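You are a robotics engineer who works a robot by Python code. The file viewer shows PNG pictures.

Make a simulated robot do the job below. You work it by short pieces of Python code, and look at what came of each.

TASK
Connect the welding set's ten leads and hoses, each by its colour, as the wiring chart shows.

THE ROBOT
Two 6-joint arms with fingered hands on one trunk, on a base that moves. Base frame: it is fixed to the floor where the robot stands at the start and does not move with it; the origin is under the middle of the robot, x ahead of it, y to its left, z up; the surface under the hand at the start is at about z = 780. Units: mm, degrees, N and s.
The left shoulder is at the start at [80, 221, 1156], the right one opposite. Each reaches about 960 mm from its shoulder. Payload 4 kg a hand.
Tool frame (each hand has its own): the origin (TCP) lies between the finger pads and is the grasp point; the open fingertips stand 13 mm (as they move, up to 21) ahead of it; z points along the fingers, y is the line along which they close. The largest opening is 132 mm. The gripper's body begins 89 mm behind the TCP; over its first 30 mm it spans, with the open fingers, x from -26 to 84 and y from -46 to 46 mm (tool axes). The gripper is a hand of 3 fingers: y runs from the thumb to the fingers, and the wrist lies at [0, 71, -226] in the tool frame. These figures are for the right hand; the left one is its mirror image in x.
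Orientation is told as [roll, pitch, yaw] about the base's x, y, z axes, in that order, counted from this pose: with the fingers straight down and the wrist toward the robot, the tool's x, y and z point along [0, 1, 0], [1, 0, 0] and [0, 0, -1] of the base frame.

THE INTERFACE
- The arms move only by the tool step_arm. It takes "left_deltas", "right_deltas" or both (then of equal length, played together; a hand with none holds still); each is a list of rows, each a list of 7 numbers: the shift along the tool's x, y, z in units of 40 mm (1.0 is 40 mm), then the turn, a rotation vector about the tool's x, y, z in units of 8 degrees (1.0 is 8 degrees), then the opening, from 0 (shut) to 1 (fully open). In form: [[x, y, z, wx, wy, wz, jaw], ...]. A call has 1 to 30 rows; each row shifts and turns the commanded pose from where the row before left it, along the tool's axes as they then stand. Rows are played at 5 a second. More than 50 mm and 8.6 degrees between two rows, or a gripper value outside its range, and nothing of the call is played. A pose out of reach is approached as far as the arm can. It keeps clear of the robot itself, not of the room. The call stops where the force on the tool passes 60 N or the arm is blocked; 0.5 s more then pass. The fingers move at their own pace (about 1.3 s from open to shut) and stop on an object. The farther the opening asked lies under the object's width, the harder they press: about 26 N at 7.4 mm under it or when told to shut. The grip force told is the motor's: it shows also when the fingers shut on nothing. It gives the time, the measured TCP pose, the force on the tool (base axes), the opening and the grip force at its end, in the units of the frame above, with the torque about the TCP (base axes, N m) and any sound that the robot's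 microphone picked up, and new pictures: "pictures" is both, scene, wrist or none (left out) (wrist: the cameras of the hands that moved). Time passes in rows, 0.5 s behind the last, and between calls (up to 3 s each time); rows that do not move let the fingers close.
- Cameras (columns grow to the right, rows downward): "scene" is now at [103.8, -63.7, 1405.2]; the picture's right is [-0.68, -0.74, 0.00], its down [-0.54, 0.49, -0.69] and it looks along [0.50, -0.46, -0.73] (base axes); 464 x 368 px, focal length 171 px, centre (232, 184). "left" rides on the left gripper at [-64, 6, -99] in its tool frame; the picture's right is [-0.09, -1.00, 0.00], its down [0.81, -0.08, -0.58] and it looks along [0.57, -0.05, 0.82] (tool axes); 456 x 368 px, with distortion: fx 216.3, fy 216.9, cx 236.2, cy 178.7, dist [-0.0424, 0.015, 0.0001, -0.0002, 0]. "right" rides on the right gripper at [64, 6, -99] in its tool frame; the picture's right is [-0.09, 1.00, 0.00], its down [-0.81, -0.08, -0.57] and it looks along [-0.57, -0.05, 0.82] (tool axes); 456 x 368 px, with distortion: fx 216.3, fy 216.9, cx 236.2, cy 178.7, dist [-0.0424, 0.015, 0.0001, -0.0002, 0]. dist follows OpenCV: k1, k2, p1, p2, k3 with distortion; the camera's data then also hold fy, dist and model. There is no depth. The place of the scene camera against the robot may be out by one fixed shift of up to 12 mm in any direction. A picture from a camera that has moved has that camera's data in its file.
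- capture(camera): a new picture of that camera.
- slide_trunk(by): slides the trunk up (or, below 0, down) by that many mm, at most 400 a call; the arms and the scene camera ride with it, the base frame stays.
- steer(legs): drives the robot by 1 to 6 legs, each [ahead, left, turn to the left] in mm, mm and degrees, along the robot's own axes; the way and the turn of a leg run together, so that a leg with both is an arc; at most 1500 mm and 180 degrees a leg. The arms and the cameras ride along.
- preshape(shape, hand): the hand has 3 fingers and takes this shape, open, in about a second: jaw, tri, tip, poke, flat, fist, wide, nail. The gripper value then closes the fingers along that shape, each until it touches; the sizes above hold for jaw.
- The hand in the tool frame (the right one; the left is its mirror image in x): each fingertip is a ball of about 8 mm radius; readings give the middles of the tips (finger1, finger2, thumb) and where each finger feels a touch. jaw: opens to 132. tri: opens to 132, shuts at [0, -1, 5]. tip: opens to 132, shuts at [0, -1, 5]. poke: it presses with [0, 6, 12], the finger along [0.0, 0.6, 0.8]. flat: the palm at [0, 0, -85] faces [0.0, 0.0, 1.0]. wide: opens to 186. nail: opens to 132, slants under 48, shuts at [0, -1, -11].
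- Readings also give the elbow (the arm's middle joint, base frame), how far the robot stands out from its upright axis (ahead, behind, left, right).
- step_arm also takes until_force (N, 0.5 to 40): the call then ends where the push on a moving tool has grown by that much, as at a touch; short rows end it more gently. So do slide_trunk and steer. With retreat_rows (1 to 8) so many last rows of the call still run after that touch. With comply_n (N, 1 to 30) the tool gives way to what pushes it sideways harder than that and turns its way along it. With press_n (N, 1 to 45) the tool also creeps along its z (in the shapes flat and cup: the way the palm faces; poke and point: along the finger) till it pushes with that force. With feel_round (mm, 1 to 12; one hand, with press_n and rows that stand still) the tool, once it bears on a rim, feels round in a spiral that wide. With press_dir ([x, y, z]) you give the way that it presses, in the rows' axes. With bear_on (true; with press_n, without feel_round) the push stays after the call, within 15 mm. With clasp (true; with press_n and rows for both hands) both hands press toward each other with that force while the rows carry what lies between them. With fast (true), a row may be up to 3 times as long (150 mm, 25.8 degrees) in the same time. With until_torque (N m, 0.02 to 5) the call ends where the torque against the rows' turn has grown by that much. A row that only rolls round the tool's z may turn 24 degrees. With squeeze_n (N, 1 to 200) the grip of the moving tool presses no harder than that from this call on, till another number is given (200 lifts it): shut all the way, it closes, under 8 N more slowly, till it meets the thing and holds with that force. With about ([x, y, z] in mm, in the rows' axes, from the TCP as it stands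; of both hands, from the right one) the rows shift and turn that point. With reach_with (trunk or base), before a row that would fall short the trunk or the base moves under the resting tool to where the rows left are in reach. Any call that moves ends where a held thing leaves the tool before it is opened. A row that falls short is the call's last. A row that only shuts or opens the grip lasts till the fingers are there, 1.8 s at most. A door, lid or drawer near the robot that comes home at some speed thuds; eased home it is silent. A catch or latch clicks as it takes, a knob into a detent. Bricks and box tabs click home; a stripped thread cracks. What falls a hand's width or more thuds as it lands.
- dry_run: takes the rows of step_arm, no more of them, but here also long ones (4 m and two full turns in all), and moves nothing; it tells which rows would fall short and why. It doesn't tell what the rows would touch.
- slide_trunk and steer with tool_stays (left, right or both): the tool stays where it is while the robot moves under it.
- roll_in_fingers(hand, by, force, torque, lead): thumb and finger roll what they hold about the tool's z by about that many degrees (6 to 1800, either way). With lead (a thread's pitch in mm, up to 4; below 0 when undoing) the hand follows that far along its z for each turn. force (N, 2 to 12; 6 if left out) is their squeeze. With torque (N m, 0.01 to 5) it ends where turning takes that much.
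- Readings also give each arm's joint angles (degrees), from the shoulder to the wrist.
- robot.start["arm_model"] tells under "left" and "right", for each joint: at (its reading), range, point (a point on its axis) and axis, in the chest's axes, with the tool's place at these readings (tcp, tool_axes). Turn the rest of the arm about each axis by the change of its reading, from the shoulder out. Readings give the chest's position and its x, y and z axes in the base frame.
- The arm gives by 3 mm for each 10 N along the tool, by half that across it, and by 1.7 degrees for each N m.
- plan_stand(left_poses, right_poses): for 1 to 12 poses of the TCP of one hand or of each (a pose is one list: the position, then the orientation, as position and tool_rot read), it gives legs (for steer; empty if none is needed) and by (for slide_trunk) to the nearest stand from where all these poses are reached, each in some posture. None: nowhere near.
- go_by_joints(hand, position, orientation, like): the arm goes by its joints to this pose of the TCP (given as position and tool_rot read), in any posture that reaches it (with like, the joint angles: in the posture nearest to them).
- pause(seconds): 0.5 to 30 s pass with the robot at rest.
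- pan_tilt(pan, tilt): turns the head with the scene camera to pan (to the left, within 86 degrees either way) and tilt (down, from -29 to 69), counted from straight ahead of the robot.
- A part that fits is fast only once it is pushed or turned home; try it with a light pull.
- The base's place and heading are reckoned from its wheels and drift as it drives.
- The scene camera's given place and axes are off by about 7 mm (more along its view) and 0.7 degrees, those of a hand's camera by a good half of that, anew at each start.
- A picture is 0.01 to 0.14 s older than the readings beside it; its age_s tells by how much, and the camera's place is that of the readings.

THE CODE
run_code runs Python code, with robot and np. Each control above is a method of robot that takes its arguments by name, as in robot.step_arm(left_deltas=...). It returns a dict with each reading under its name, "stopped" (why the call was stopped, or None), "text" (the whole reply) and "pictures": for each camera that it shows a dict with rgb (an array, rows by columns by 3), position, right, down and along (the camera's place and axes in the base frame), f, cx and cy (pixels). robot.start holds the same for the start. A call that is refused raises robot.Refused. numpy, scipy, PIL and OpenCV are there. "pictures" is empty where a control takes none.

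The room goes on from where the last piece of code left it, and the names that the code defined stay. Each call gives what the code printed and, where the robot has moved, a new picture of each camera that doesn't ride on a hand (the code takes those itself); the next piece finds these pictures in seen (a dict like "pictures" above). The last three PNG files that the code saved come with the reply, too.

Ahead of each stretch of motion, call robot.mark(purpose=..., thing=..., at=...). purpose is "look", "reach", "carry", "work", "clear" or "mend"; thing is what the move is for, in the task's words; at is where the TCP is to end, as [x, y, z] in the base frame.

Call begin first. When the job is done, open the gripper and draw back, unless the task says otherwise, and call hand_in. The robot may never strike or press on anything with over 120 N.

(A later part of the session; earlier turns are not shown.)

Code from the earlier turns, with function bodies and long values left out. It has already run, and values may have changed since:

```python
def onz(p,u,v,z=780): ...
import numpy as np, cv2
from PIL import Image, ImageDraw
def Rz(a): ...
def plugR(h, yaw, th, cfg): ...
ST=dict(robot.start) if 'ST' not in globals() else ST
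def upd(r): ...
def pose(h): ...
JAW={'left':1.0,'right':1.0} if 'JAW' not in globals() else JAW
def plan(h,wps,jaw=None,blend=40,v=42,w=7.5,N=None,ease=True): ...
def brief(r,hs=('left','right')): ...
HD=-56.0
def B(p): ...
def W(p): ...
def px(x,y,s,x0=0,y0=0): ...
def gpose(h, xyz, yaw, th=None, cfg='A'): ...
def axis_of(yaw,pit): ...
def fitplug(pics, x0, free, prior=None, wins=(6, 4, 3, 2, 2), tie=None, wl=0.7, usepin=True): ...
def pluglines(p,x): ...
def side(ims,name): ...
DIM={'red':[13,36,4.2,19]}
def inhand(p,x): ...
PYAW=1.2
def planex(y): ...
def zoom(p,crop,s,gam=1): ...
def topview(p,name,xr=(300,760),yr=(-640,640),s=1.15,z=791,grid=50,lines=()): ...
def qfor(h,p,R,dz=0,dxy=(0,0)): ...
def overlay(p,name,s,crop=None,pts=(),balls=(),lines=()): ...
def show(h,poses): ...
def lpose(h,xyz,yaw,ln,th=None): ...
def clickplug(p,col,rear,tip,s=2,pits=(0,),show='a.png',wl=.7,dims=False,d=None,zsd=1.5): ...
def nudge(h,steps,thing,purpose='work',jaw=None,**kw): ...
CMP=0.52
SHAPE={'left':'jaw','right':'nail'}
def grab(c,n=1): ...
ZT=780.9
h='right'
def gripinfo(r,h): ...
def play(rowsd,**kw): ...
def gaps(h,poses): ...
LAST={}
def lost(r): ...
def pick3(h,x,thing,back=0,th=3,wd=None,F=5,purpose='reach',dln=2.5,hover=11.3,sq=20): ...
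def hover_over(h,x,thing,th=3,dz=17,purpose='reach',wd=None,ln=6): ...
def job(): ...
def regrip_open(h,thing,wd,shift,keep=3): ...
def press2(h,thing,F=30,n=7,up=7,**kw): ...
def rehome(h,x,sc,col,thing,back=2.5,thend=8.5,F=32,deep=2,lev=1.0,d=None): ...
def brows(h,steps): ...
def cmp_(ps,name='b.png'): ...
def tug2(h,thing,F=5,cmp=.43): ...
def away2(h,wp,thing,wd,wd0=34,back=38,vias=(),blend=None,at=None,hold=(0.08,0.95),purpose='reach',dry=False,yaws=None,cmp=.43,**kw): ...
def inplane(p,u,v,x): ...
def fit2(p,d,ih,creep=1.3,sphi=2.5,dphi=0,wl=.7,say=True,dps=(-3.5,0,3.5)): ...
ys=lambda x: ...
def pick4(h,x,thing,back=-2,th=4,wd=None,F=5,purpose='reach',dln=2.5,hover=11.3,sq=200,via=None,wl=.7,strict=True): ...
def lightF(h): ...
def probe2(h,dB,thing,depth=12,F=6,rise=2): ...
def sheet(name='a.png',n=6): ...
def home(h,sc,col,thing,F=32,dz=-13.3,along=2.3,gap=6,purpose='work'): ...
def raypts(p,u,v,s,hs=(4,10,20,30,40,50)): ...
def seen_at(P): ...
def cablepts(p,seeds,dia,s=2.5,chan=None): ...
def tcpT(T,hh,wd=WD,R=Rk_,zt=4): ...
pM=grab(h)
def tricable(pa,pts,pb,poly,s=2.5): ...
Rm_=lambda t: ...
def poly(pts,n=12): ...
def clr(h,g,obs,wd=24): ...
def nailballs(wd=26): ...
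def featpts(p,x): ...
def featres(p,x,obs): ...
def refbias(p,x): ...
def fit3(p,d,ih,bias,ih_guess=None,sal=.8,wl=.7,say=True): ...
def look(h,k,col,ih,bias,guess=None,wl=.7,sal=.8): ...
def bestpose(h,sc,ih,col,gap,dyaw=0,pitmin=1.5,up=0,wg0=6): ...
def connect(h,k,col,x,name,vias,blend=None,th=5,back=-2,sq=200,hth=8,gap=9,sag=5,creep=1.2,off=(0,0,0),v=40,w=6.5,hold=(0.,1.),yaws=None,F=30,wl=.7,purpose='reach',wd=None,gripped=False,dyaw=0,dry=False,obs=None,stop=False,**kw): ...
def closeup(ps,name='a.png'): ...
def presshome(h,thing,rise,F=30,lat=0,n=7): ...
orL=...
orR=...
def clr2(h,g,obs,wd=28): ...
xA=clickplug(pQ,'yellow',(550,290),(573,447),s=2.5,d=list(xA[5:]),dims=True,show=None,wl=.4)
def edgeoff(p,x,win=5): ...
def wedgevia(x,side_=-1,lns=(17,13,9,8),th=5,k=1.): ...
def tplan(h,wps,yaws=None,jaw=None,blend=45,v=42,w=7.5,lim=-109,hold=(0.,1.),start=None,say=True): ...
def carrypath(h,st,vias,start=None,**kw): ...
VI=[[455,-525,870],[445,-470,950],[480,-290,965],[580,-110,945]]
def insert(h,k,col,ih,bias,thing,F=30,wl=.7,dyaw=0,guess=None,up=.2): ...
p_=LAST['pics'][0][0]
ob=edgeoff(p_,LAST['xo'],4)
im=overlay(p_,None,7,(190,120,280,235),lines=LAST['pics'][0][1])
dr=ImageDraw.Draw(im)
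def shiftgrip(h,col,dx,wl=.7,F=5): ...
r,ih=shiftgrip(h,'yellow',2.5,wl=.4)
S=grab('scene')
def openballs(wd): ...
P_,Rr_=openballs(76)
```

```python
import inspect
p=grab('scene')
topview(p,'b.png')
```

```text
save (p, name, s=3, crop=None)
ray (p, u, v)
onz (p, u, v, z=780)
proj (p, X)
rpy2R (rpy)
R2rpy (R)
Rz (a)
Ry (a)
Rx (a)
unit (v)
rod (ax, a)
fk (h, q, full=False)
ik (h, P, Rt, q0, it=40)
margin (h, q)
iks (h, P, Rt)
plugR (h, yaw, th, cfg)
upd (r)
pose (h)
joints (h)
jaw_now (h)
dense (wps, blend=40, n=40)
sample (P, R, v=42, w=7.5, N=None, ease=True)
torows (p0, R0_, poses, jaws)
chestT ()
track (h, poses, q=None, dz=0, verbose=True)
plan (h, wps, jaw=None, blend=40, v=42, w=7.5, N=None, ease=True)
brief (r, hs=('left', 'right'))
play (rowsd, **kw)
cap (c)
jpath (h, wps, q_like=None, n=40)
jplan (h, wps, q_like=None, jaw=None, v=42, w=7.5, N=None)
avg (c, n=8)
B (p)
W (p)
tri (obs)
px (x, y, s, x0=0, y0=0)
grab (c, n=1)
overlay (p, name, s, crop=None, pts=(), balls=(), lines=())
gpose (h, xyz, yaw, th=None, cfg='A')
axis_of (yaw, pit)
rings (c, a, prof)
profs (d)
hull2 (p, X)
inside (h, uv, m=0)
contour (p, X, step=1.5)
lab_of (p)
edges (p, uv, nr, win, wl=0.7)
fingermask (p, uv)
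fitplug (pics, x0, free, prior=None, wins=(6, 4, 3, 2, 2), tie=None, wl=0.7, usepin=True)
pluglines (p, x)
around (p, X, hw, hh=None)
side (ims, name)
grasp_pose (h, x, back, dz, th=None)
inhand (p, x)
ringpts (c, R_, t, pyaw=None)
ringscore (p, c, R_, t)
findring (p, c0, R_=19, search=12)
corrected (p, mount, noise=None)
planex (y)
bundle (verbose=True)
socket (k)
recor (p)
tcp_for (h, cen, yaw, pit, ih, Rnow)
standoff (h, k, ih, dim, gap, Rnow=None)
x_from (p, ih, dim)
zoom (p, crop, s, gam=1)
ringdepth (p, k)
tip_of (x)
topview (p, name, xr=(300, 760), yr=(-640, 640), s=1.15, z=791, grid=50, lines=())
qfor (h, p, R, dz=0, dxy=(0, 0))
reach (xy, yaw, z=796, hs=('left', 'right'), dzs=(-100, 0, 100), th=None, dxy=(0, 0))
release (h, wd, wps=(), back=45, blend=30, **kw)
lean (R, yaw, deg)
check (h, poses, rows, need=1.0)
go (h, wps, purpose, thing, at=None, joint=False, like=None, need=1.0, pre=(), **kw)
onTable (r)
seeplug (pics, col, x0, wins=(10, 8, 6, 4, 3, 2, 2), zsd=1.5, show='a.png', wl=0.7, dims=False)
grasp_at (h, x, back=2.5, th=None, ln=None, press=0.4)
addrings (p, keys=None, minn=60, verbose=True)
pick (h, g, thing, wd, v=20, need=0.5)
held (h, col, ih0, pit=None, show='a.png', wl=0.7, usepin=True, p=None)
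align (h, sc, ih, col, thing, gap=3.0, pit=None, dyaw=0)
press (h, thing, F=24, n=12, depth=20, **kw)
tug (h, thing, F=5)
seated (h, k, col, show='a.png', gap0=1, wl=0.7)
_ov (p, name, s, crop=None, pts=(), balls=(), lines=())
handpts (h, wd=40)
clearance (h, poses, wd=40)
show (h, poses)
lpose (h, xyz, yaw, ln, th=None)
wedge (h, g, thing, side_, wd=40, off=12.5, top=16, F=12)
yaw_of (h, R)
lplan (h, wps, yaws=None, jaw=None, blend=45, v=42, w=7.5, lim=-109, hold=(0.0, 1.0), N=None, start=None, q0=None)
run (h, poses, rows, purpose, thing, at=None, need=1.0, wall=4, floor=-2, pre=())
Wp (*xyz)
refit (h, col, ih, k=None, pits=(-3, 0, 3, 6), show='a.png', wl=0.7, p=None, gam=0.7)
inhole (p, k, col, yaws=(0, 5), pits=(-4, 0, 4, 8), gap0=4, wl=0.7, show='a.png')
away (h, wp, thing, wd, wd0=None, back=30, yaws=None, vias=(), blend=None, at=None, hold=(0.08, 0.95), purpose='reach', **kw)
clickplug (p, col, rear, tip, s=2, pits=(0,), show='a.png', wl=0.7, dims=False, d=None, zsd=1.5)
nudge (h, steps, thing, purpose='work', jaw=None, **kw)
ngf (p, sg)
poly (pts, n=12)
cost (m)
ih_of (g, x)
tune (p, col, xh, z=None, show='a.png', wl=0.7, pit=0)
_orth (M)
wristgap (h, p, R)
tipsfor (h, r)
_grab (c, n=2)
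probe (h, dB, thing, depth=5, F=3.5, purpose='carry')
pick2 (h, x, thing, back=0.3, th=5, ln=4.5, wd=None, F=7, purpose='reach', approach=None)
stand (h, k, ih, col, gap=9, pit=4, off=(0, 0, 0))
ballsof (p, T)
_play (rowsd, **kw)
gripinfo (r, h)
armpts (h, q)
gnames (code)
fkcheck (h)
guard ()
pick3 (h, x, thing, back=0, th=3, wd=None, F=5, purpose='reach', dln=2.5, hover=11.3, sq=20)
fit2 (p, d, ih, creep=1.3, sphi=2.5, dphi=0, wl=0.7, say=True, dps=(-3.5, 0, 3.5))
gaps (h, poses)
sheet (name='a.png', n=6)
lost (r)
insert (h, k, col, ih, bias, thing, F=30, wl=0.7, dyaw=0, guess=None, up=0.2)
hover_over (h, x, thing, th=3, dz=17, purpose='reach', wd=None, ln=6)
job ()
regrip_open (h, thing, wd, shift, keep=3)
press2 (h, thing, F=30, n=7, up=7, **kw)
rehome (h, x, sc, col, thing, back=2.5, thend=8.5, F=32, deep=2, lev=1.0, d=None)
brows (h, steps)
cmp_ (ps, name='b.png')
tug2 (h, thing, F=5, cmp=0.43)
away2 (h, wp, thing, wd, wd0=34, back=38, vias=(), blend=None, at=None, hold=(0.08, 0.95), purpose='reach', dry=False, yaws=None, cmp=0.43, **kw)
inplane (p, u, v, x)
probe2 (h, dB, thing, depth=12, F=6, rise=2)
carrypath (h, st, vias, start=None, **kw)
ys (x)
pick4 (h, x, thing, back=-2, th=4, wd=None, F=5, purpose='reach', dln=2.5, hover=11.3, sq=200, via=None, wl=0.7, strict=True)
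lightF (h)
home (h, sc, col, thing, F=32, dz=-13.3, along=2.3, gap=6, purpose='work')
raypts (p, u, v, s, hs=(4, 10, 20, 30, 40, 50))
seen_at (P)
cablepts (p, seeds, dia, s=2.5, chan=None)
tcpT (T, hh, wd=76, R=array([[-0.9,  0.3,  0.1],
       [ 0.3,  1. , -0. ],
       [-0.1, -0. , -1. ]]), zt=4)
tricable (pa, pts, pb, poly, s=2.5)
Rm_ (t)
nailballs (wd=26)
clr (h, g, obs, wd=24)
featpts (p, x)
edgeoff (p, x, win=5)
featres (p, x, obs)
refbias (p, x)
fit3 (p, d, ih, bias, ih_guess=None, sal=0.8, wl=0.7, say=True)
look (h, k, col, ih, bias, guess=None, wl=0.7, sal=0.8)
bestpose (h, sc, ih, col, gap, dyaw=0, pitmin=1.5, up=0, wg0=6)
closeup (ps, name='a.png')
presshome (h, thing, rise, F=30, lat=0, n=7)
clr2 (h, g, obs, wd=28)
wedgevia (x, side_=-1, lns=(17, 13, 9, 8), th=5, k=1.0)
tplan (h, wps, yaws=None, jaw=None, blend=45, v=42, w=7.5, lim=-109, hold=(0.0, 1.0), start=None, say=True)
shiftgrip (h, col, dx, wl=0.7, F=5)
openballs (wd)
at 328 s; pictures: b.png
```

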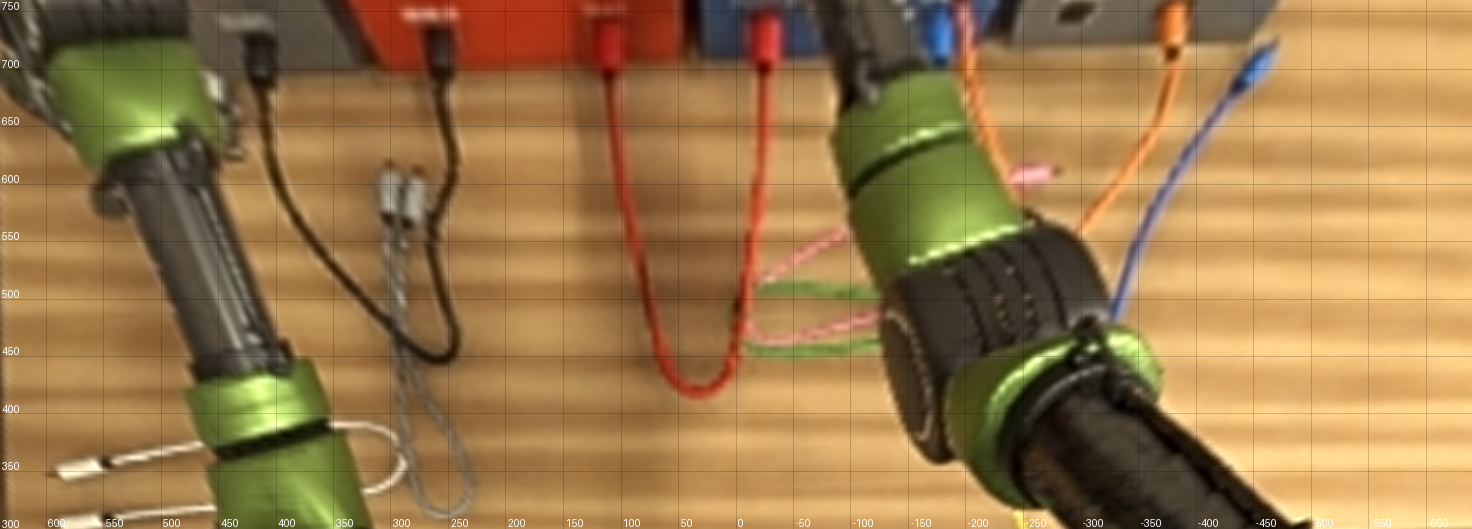

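```python
no=[]
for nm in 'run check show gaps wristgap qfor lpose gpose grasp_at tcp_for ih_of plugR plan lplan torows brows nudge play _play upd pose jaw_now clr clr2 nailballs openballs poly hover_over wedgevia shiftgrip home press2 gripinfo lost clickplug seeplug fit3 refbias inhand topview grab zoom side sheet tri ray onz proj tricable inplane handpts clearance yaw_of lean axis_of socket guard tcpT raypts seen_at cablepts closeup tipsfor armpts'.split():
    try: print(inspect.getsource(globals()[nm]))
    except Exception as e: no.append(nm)
print(no)
print(ST.keys()); print(SHAPE,JAW,DIM,CMP)
```

```text
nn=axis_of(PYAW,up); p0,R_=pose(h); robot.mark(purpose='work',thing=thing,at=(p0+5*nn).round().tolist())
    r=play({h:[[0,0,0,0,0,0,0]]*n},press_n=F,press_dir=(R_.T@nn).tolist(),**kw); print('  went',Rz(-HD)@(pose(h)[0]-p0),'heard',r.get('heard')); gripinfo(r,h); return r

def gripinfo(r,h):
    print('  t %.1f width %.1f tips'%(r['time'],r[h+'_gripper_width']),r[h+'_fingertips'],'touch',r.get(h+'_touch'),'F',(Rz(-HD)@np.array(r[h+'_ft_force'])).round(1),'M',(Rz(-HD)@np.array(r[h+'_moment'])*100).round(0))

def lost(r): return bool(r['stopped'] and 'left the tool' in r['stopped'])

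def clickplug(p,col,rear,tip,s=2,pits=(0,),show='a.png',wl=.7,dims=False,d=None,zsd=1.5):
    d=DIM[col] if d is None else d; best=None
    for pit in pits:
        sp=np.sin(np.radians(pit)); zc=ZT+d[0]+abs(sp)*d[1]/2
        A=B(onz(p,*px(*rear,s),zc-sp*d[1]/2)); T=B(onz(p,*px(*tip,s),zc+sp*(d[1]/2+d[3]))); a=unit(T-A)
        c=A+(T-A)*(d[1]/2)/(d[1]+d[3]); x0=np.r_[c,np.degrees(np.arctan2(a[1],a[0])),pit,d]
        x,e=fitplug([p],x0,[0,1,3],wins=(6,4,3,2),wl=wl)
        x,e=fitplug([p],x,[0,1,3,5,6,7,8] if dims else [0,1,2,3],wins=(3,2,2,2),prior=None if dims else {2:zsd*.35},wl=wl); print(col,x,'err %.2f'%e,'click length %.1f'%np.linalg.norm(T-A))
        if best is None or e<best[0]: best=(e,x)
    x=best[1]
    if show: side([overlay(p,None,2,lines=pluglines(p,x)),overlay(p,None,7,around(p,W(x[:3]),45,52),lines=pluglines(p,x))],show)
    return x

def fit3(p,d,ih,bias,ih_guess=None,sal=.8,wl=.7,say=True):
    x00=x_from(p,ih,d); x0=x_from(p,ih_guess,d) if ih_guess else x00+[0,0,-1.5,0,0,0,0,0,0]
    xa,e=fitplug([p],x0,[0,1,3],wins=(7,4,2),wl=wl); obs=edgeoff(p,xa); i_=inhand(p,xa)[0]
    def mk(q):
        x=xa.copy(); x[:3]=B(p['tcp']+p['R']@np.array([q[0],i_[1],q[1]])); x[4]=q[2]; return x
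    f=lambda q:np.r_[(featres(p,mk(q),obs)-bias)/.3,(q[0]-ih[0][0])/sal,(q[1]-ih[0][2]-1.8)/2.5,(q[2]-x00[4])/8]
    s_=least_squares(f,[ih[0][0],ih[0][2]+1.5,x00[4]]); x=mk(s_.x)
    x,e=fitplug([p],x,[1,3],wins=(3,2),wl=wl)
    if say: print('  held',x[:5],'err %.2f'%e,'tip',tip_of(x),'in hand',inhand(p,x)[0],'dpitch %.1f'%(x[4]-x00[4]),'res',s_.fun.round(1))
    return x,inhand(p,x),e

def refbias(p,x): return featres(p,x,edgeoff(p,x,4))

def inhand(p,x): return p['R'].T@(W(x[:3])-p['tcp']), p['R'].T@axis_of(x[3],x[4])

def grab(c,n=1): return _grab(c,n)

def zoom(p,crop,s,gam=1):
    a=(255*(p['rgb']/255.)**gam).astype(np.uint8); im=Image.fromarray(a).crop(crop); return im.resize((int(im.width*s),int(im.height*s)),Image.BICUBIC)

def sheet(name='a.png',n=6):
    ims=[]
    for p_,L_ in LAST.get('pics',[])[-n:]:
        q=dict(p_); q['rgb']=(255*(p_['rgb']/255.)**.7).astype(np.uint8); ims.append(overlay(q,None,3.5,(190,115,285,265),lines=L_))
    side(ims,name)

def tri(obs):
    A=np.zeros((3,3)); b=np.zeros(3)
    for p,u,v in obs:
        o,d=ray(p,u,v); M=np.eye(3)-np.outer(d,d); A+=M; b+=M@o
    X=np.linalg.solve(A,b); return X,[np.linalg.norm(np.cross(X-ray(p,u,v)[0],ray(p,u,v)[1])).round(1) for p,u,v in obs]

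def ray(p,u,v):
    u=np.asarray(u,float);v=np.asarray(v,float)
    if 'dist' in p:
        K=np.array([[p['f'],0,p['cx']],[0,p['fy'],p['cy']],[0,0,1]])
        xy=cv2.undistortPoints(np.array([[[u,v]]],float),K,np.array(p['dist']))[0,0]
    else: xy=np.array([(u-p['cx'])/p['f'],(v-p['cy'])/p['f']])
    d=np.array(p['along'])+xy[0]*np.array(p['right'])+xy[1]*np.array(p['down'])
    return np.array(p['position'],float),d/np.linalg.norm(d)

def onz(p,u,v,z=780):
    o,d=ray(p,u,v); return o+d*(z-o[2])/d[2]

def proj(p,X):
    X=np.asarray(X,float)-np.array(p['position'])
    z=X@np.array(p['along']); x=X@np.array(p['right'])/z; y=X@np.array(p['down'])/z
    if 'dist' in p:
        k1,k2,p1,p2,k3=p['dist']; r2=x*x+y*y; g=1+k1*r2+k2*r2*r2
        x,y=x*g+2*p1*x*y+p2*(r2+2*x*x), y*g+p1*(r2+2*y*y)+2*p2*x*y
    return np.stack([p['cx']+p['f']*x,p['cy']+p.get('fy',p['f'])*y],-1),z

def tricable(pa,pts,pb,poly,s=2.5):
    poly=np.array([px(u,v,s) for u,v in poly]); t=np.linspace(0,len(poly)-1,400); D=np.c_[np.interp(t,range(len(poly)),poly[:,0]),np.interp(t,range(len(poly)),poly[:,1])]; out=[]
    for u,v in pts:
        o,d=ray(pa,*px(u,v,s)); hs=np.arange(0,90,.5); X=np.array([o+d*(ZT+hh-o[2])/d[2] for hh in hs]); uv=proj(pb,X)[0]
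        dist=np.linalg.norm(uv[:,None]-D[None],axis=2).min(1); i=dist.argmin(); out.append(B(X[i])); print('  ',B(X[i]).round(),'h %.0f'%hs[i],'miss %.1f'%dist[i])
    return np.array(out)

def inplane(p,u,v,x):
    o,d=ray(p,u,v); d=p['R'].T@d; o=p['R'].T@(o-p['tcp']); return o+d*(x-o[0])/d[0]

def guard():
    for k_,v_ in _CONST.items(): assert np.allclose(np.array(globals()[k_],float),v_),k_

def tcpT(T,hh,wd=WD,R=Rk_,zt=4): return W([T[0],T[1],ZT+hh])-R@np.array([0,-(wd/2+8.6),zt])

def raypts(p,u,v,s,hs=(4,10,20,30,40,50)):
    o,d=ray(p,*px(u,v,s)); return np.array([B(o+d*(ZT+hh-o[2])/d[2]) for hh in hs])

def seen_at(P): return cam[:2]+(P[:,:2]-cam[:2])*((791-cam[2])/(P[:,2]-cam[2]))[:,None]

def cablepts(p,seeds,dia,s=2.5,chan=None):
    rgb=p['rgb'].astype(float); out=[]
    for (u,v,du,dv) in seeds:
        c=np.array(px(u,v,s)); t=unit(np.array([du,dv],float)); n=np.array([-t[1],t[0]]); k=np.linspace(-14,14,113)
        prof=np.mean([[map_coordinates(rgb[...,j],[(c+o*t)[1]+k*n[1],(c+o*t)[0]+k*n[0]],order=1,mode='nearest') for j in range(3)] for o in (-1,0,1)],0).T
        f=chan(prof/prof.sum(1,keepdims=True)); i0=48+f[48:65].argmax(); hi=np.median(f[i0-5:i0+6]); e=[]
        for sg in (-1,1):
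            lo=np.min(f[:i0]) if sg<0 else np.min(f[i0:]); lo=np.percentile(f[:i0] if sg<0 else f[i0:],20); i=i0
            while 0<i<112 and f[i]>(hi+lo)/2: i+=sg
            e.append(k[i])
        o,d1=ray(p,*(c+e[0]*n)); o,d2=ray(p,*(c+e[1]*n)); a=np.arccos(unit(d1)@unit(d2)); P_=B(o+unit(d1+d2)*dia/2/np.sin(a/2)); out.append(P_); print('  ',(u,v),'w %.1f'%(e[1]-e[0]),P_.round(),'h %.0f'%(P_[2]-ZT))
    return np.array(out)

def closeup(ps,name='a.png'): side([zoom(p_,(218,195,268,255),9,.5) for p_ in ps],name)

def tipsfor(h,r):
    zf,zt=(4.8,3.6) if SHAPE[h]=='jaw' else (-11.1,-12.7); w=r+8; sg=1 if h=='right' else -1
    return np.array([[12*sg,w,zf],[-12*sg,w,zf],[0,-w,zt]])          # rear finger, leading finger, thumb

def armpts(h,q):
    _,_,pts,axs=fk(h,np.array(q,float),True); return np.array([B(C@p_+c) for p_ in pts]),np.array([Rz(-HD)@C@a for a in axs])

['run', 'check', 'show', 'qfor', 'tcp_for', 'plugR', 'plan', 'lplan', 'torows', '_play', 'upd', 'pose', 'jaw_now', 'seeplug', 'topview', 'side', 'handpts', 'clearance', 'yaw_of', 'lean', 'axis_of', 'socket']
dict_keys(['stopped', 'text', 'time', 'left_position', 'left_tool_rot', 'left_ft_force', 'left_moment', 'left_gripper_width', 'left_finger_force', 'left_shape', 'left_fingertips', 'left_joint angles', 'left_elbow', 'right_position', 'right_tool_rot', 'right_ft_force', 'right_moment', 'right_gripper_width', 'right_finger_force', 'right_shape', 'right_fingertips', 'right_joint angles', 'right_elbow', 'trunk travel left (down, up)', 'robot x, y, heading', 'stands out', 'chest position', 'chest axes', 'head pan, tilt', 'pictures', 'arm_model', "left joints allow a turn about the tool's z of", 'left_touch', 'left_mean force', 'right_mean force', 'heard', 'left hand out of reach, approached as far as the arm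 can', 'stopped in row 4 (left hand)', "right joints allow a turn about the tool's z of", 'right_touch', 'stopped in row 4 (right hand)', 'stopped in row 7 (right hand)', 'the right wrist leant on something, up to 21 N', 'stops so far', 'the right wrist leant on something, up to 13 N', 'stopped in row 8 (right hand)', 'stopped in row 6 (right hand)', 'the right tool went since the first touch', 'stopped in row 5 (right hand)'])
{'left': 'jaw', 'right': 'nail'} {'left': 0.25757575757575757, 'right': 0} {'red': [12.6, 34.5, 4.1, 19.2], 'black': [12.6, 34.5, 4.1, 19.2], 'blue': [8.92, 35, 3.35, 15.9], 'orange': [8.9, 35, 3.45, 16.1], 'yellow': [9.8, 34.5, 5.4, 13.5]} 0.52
at 328 s; pictures: none, as the robot has not moved
```

```python
p=grab('scene'); zoom(p,(0,0,464,368),3).save('a.png')
q=grab('right'); zoom(q,(0,0,456,368),2.5,.8).save('c.png')
```

```text
at 328 s; pictures: a.png, c.png
```

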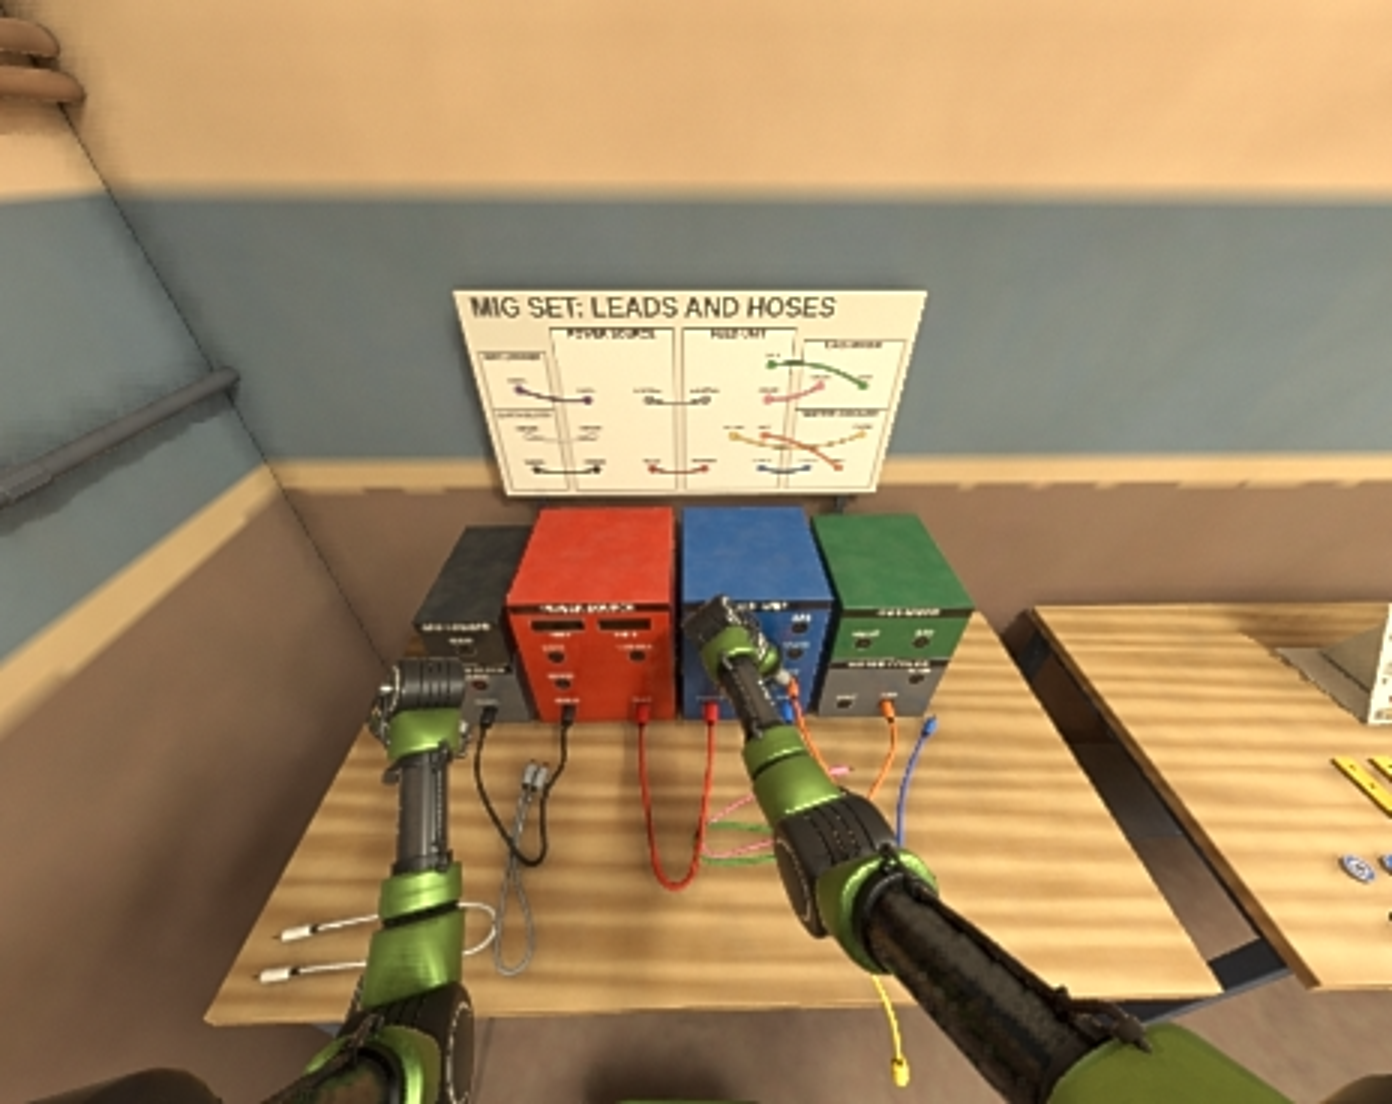

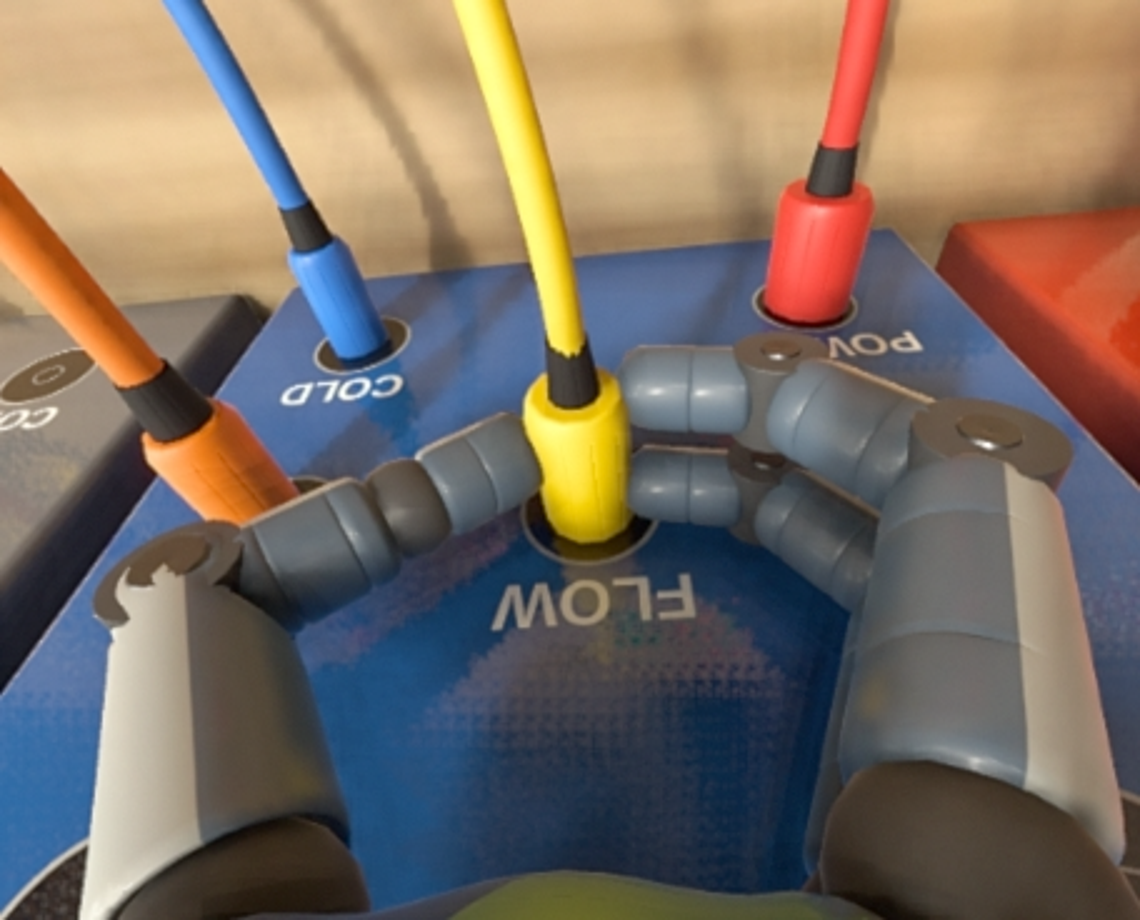

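```python
h='right'
p=grab('scene'); topview(p,'b.png',xr=(420,760),yr=(-640,-200),s=2.6)
def hookpose(F,yaw,wd=100,th=5,hh=9.4,hand='right'):
    R=plugR(hand,yaw+HD,th,'A'); sg=1 if hand=='right' else -1
    return W([F[0],F[1],ZT+hh])-R@np.array([12*sg,wd/2+7.7,4.7]),R
def clro(h,g,obs,wd):
    P,R_=openballs(wd); X=np.array([B(g[0]+g[1]@a) for a in P])
    return [int((np.linalg.norm(X[:,None]-o[None,:,:3],axis=2)-R_[:,None]-o[None,:,3]).min()) for o in obs]+[round(float((X[:,2]-R_).min()-ZT),1),int((np.array([planex(y) for y in X[:,1]])-X[:,0]-R_).min())]
U=np.array([0,0,1.])
gk=hookpose((674,-410),-20)
print(B(gk[0]),clro(h,gk,[orR,orL],100),[ (dz,int(qfor(h,*gk,dz=dz)[0])) for dz in (0,-40,-80,-100)])
gh=(gk[0]+(80+40)*U,gk[1])
ps=away2(h,gh,'blue lead',100,wd0=32,back=42,vias=[(W([648,-230,955]),None)],blend=[25,70],dry=True)
print([clro(h,q_,[orR,orL],100)[:2] for q_ in ps])
print(orL[::12].round(),orR[::12].round())
```

```text
[ 665.1 -468.2  796. ] [20, 171, 1.1, 21] [(0, -99), (-40, 26), (-80, 27), (-100, 25)]
  max lean 0   wrist gap 12
[[ 686  666  660  655  652  651  654  656  659  662  664  665]
 [ -95 -114 -152 -190 -229 -269 -308 -346 -385 -424 -455 -468]
 [ 911  936  943  948  950  948  942  936  930  923  918  916]
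 [ -10  -10  -10   -9   -8   -8   -7   -6   -6   -5   -5   -5]
 [   0    0    0    0    0    0    0    0    0    0    0    0]
 [  92   91   89   87   84   81   78   75   73   71   70   70]
 [   9   28   33   37   39   38   34   30   26   23   19   18]
 [   4    4    4    4    4    4    4    4    4    4   12   12]
 [ 115  140  147  152  154  152  147  141  135  128  123  121]]
[[200, -2], [192, 13], [167, 38], [144, 39], [124, 26], [109, 40], [100, 66], [101, 97], [84, 129], [72, 160], [72, 184], [76, 193]]
[[ 715. -170.  906.    9.]
 [ 688. -171.  906.    9.]
 [ 672. -172.  905.    5.]
 [ 637. -184.  895.    4.]
 [ 593. -214.  874.    4.]
 [ 553. -254.  849.    4.]
 [ 515. -285.  829.    4.]
 [ 475. -291.  812.    4.]] [[ 724. -364.  830.    9.]
 [ 695. -365.  830.    9.]
 [ 677. -365.  829.    5.]
 [ 644. -353.  825.    4.]
 [ 599. -329.  817.    4.]
 [ 557. -301.  811.    4.]
 [ 522. -279.  806.    4.]]
at 328 s; pictures: b.png
```

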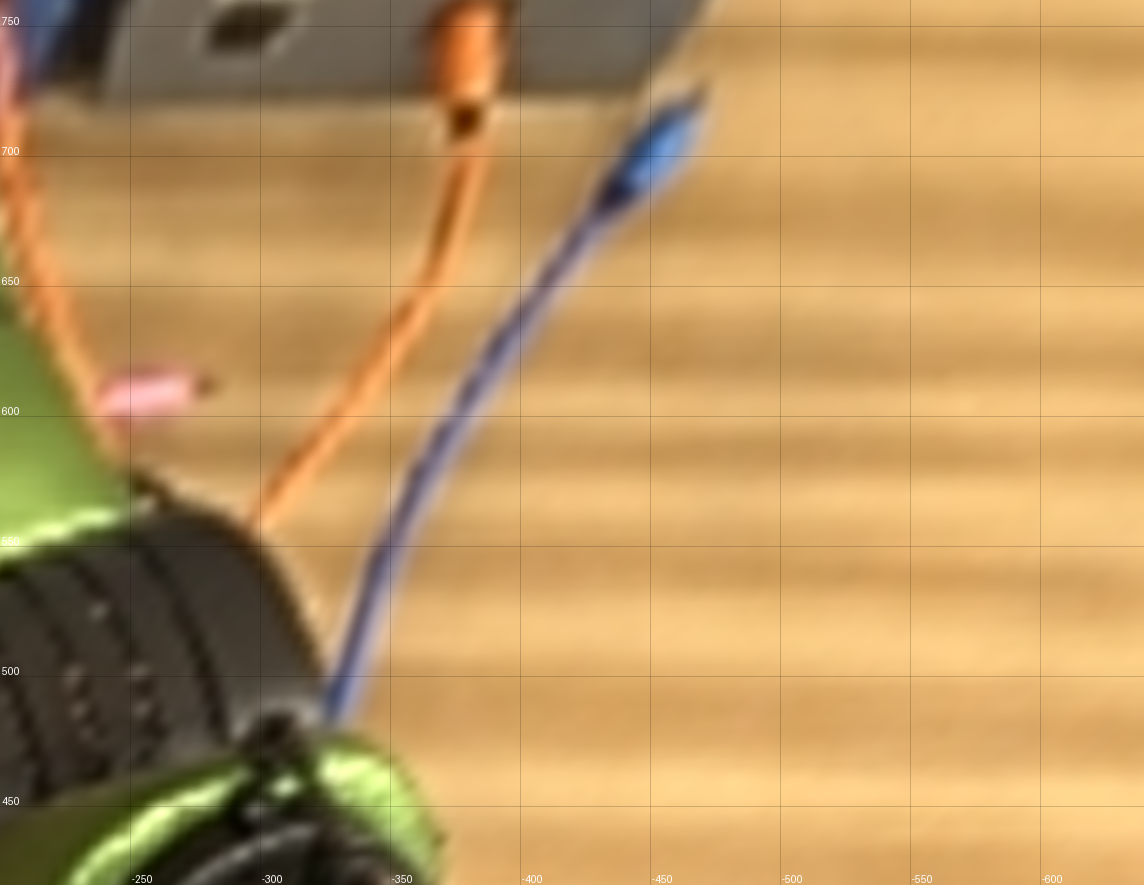

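```python
r=away2(h,gh,'blue lead, second end',100,wd0=32,back=42,vias=[(W([648,-230,955]),None)],blend=[25,70],at=gk[0].round().tolist())
pA=grab('right')
r=robot.slide_trunk(by=-80); upd(r); brief(r); print(B(pose('right')[0]),B(pose('left')[0]),r['right_fingertips'],r['trunk travel left (down, up)'])
pB=grab('right'); side([zoom(pA,(0,0,456,368),1.6,.8),zoom(pB,(0,0,456,368),2,.8)],'a.png')
p=grab('scene'); topview(p,'b.png',xr=(100,760),yr=(-640,100),s=1.5)
```

```text
max lean 0   wrist gap 12
clear of units 9, bench 115; right margin 8.8 end q [ 17.  40.  56. -40. -93. -88.]
t 332.6 stopped: None {}
  right [159.0, -735.7, 915.4] [-4.8, -0.2, 14.1] F [0.6, -0.6, -0.2] M [0.01, -0.01, -0.01] w 99.5 g 0.1 q [ 17.2  39.4  56.6 -40.1 -92.7 -88.4]
  >> right joints allow a turn about the tool's z of: [50.0, -80.0]
  >> stops so far: 1
  bench [ 664.1 -470.9  915.4] aim [ 665.1 -468.2  916. ] 13 rows
t 334.3 stopped: None {}
  left [823.5, -162.6, 856.6] [13.6, -0.1, -145.8] F [-0.4, 1.9, -0.3] M [0.02, -0.02, -0.02] w 33.2 g 0.1 q [  14.1   11.3  103.   -35.3  -90.1 -106.9]
  right [158.3, -736.0, 836.2] [-4.9, 0.1, 14.0] F [-0.1, 0.2, 0.5] M [0.01, -0.01, 0.0] w 99.5 g 0.0 q [ 17.2  39.4  56.5 -40.2 -92.6 -88.3]
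  >> stops so far: 1
[ 664.  -471.6  836.2] [560.6 400.5 856.6] [[11.3, 58.6, 4.5], [-11.7, 58.0, 6.1], [0.4, -58.9, 3.9]] [-582.0, 258.0]
at 334 s; pictures: scene, a.png, b.png
```

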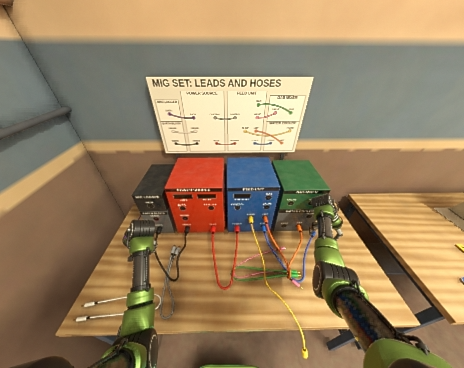

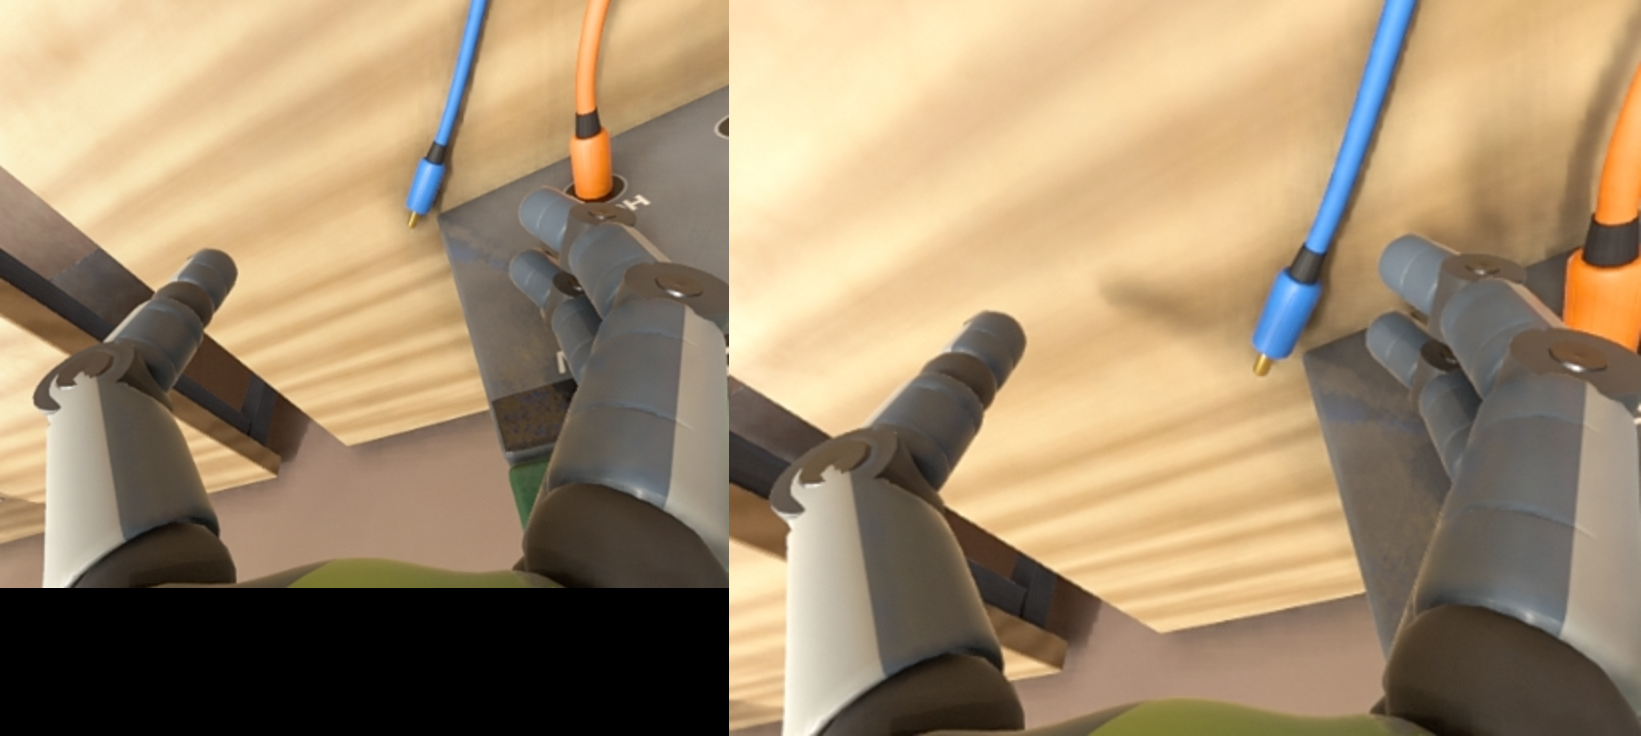

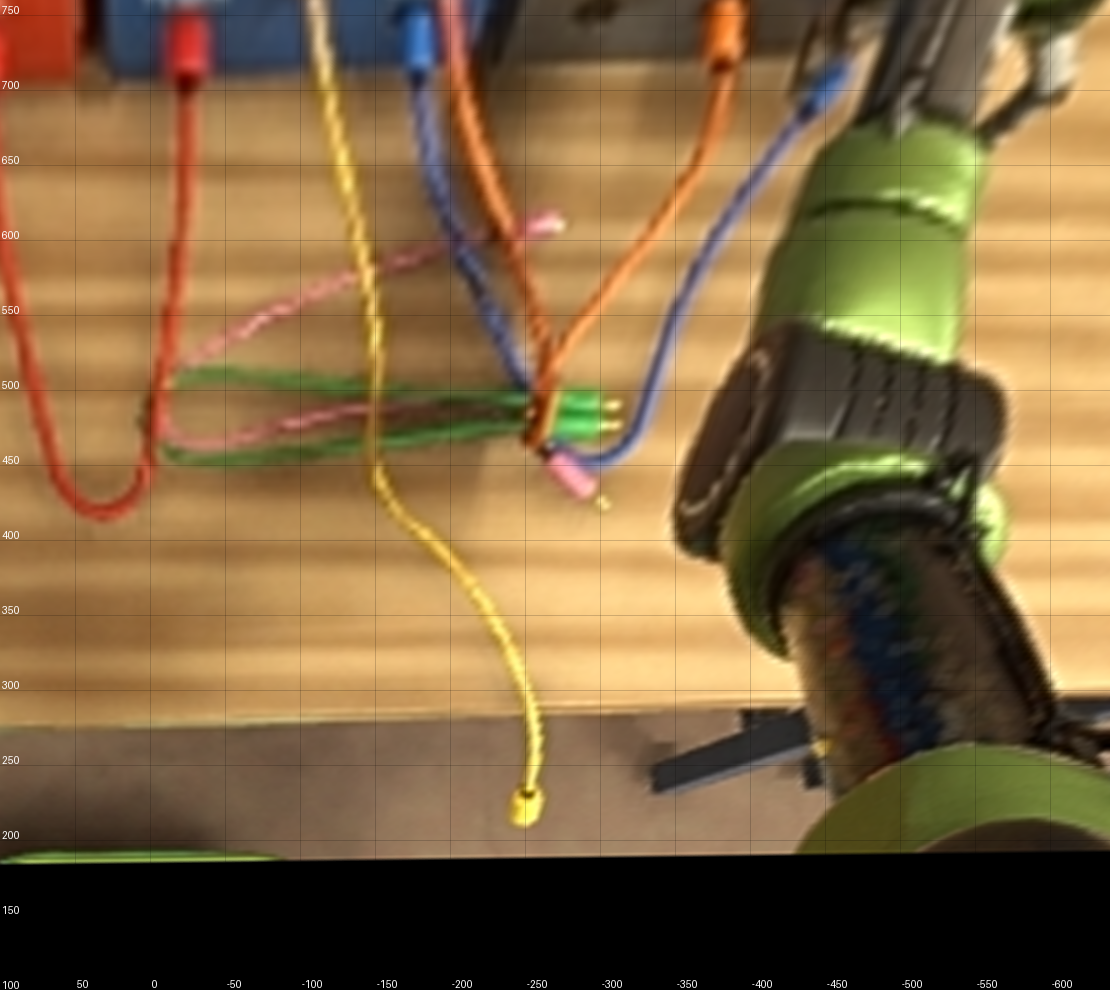

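```python
print(r['text'][-700:])
pS80=p
xb=clickplug(pB,'blue',(574,278),(532,374),2)
for u,v in [(1320,245),(1350,160),(1375,80),(1398,5)]: print(B(onz(pB,*px(u-729,v,2),ZT+7)))
print('corner',B(onz(pB,*px(1304-729,355,2),ZT)))
ap=np.array([450,-296.]); F0=np.array([674,-410.]); 
def arc(a,F=F0,k=1.): return ap+k*(Rz(a)[:2,:2]@(F-ap))
wps=[gk]+[hookpose(arc(a),y) for a,y in ((-9,-27),(-18,-36),(-27,-46))]
print([B(w_[0]).round() for w_ in wps],[int(qfor(h,*w_)[0]) for w_ in wps], arc(-27,xb[:2]))
poses,rows=plan(h,wps,jaw=100/132,v=20,w=6,blend=[4,20,20]); show(h,poses); print([clro(h,q_,[orR],100) for q_ in poses])
```

```text
65.9, 969.8]
right_position: [158.3, -736.0, 836.2]
right_tool_rot: [-4.9, 0.1, 14.0]
right_ft_force: [-0.1, 0.2, 0.5]
right_moment: [0.01, -0.01, 0.0]
right_gripper_width: 99.5
right_finger_force: 0.0
right_shape: nail
right_fingertips: [[11.3, 58.6, 4.5], [-11.7, 58.0, 6.1], [0.4, -58.9, 3.9]]
right_joint angles: [17.2, 39.4, 0.0, 56.5, -40.2, -92.6, -88.3]
right_elbow: [117.6, -368.7, 1065.0]
trunk travel left (down, up): [-582.0, 258.0]
robot x, y, heading: [178.0, 78.1, -56.0]
stands out: [721.0, 290.0, 464.0, 551.0]
chest position: [183.0, 74.9, 1331.9]
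chest axes: [[0.5625, -0.8268, -0.0027], [0.8268, 0.5625, 0.0002], [0.0014, -0.0024, 1.0]]
head pan, tilt: [0.1, 38.0]
stops so far: 1
blue [ 700.5 -450.5  789.4  -39.1    0.     8.9   35.     3.4   15.9] err 0.18 click length 49.9
[ 679.1 -429.9  787.9]
[ 654.6 -413.1  787.9]
[ 635.8 -401.2  787.9]
[ 621.2 -392.2  787.9]
corner [ 732.8 -450.9  780.9]
[array([ 665., -468.,  796.]), array([ 637., -500.,  796.]), array([ 603., -527.,  796.]), array([ 564., -548.,  796.])] [28, 25, 20, 14] [ 603.  -547.4]
[[ 665  665  658  646  632  617  601  584  570  564]
 [-471 -469 -476 -491 -504 -516 -528 -537 -544 -548]
 [ 826  806  796  796  796  796  796  796  796  796]
 [  -5   -5   -5   -5   -5   -5   -5   -5   -5   -5]
 [   0    0    0    0    0    0    0    0    0    0]
 [  70   70   68   65   62   58   54   49   46   44]
 [   0   -1    4   13   23   34   46   59   71   76]
 [  12   12   12   12   12   12   12   12   12   12]
 [  31   12    1    1    1    1    1    1    1    1]]
[[23, 30.9, 22], [21, 11.5, 21], [29, 1.1, 26], [47, 1.1, 37], [63, 1.1, 48], [80, 1.1, 60], [96, 1.1, 73], [112, 1.1, 86], [124, 1.1, 98], [130, 1.1, 103]]
at 334 s; pictures: a.png
```

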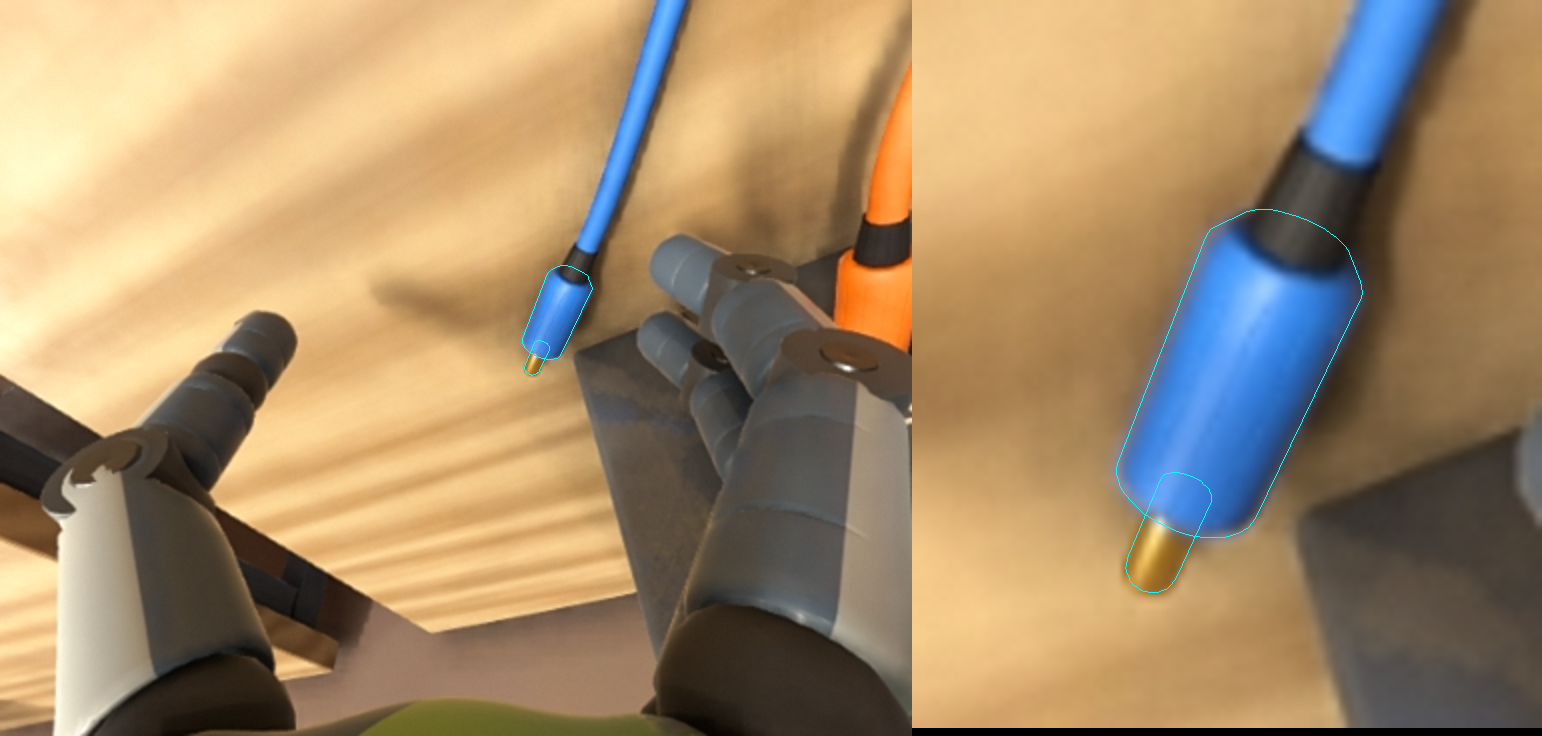

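```python
wps=[gk]+[hookpose(arc(a),y) for a,y in ((-8,-27),(-15,-35),(-22,-44))]
poses,rows=plan(h,wps,jaw=100/132,v=20,w=6,blend=[4,20,20])
robot.mark(purpose='carry',thing='blue plug, drawn away from the cooler',at=wps[-1][0].round().tolist())
r=play({h:rows}); gripinfo(r,h)
pB=grab(h); zoom(pB,(0,0,456,368),2,.8).save('a.png')
p=grab('scene'); topview(p,'b.png',xr=(380,760),yr=(-640,-150),s=2)
```

```text
t 336.5 stopped: None {}
  right [60.8, -701.5, 798.4] [-5.2, 0.0, -9.9] F [1.2, -0.1, 2.3] M [0.01, -0.12, 0.0] w 98.4 g 0.1 q [  25.4   34.4   58.8  -39.9 -100.4  -74.3]
  >> right joints allow a turn about the tool's z of: [40.0, -90.0]
  >> stops so far: 1
  t 336.5 width 98.4 tips [[12.1, 56.8, 3.9], [-11.7, 58.0, 6.1], [0.4, -58.9, 3.9]] touch None F [0.8 0.9 2.3] M [11. -6.  0.]
at 337 s; pictures: scene, a.png, b.png
```

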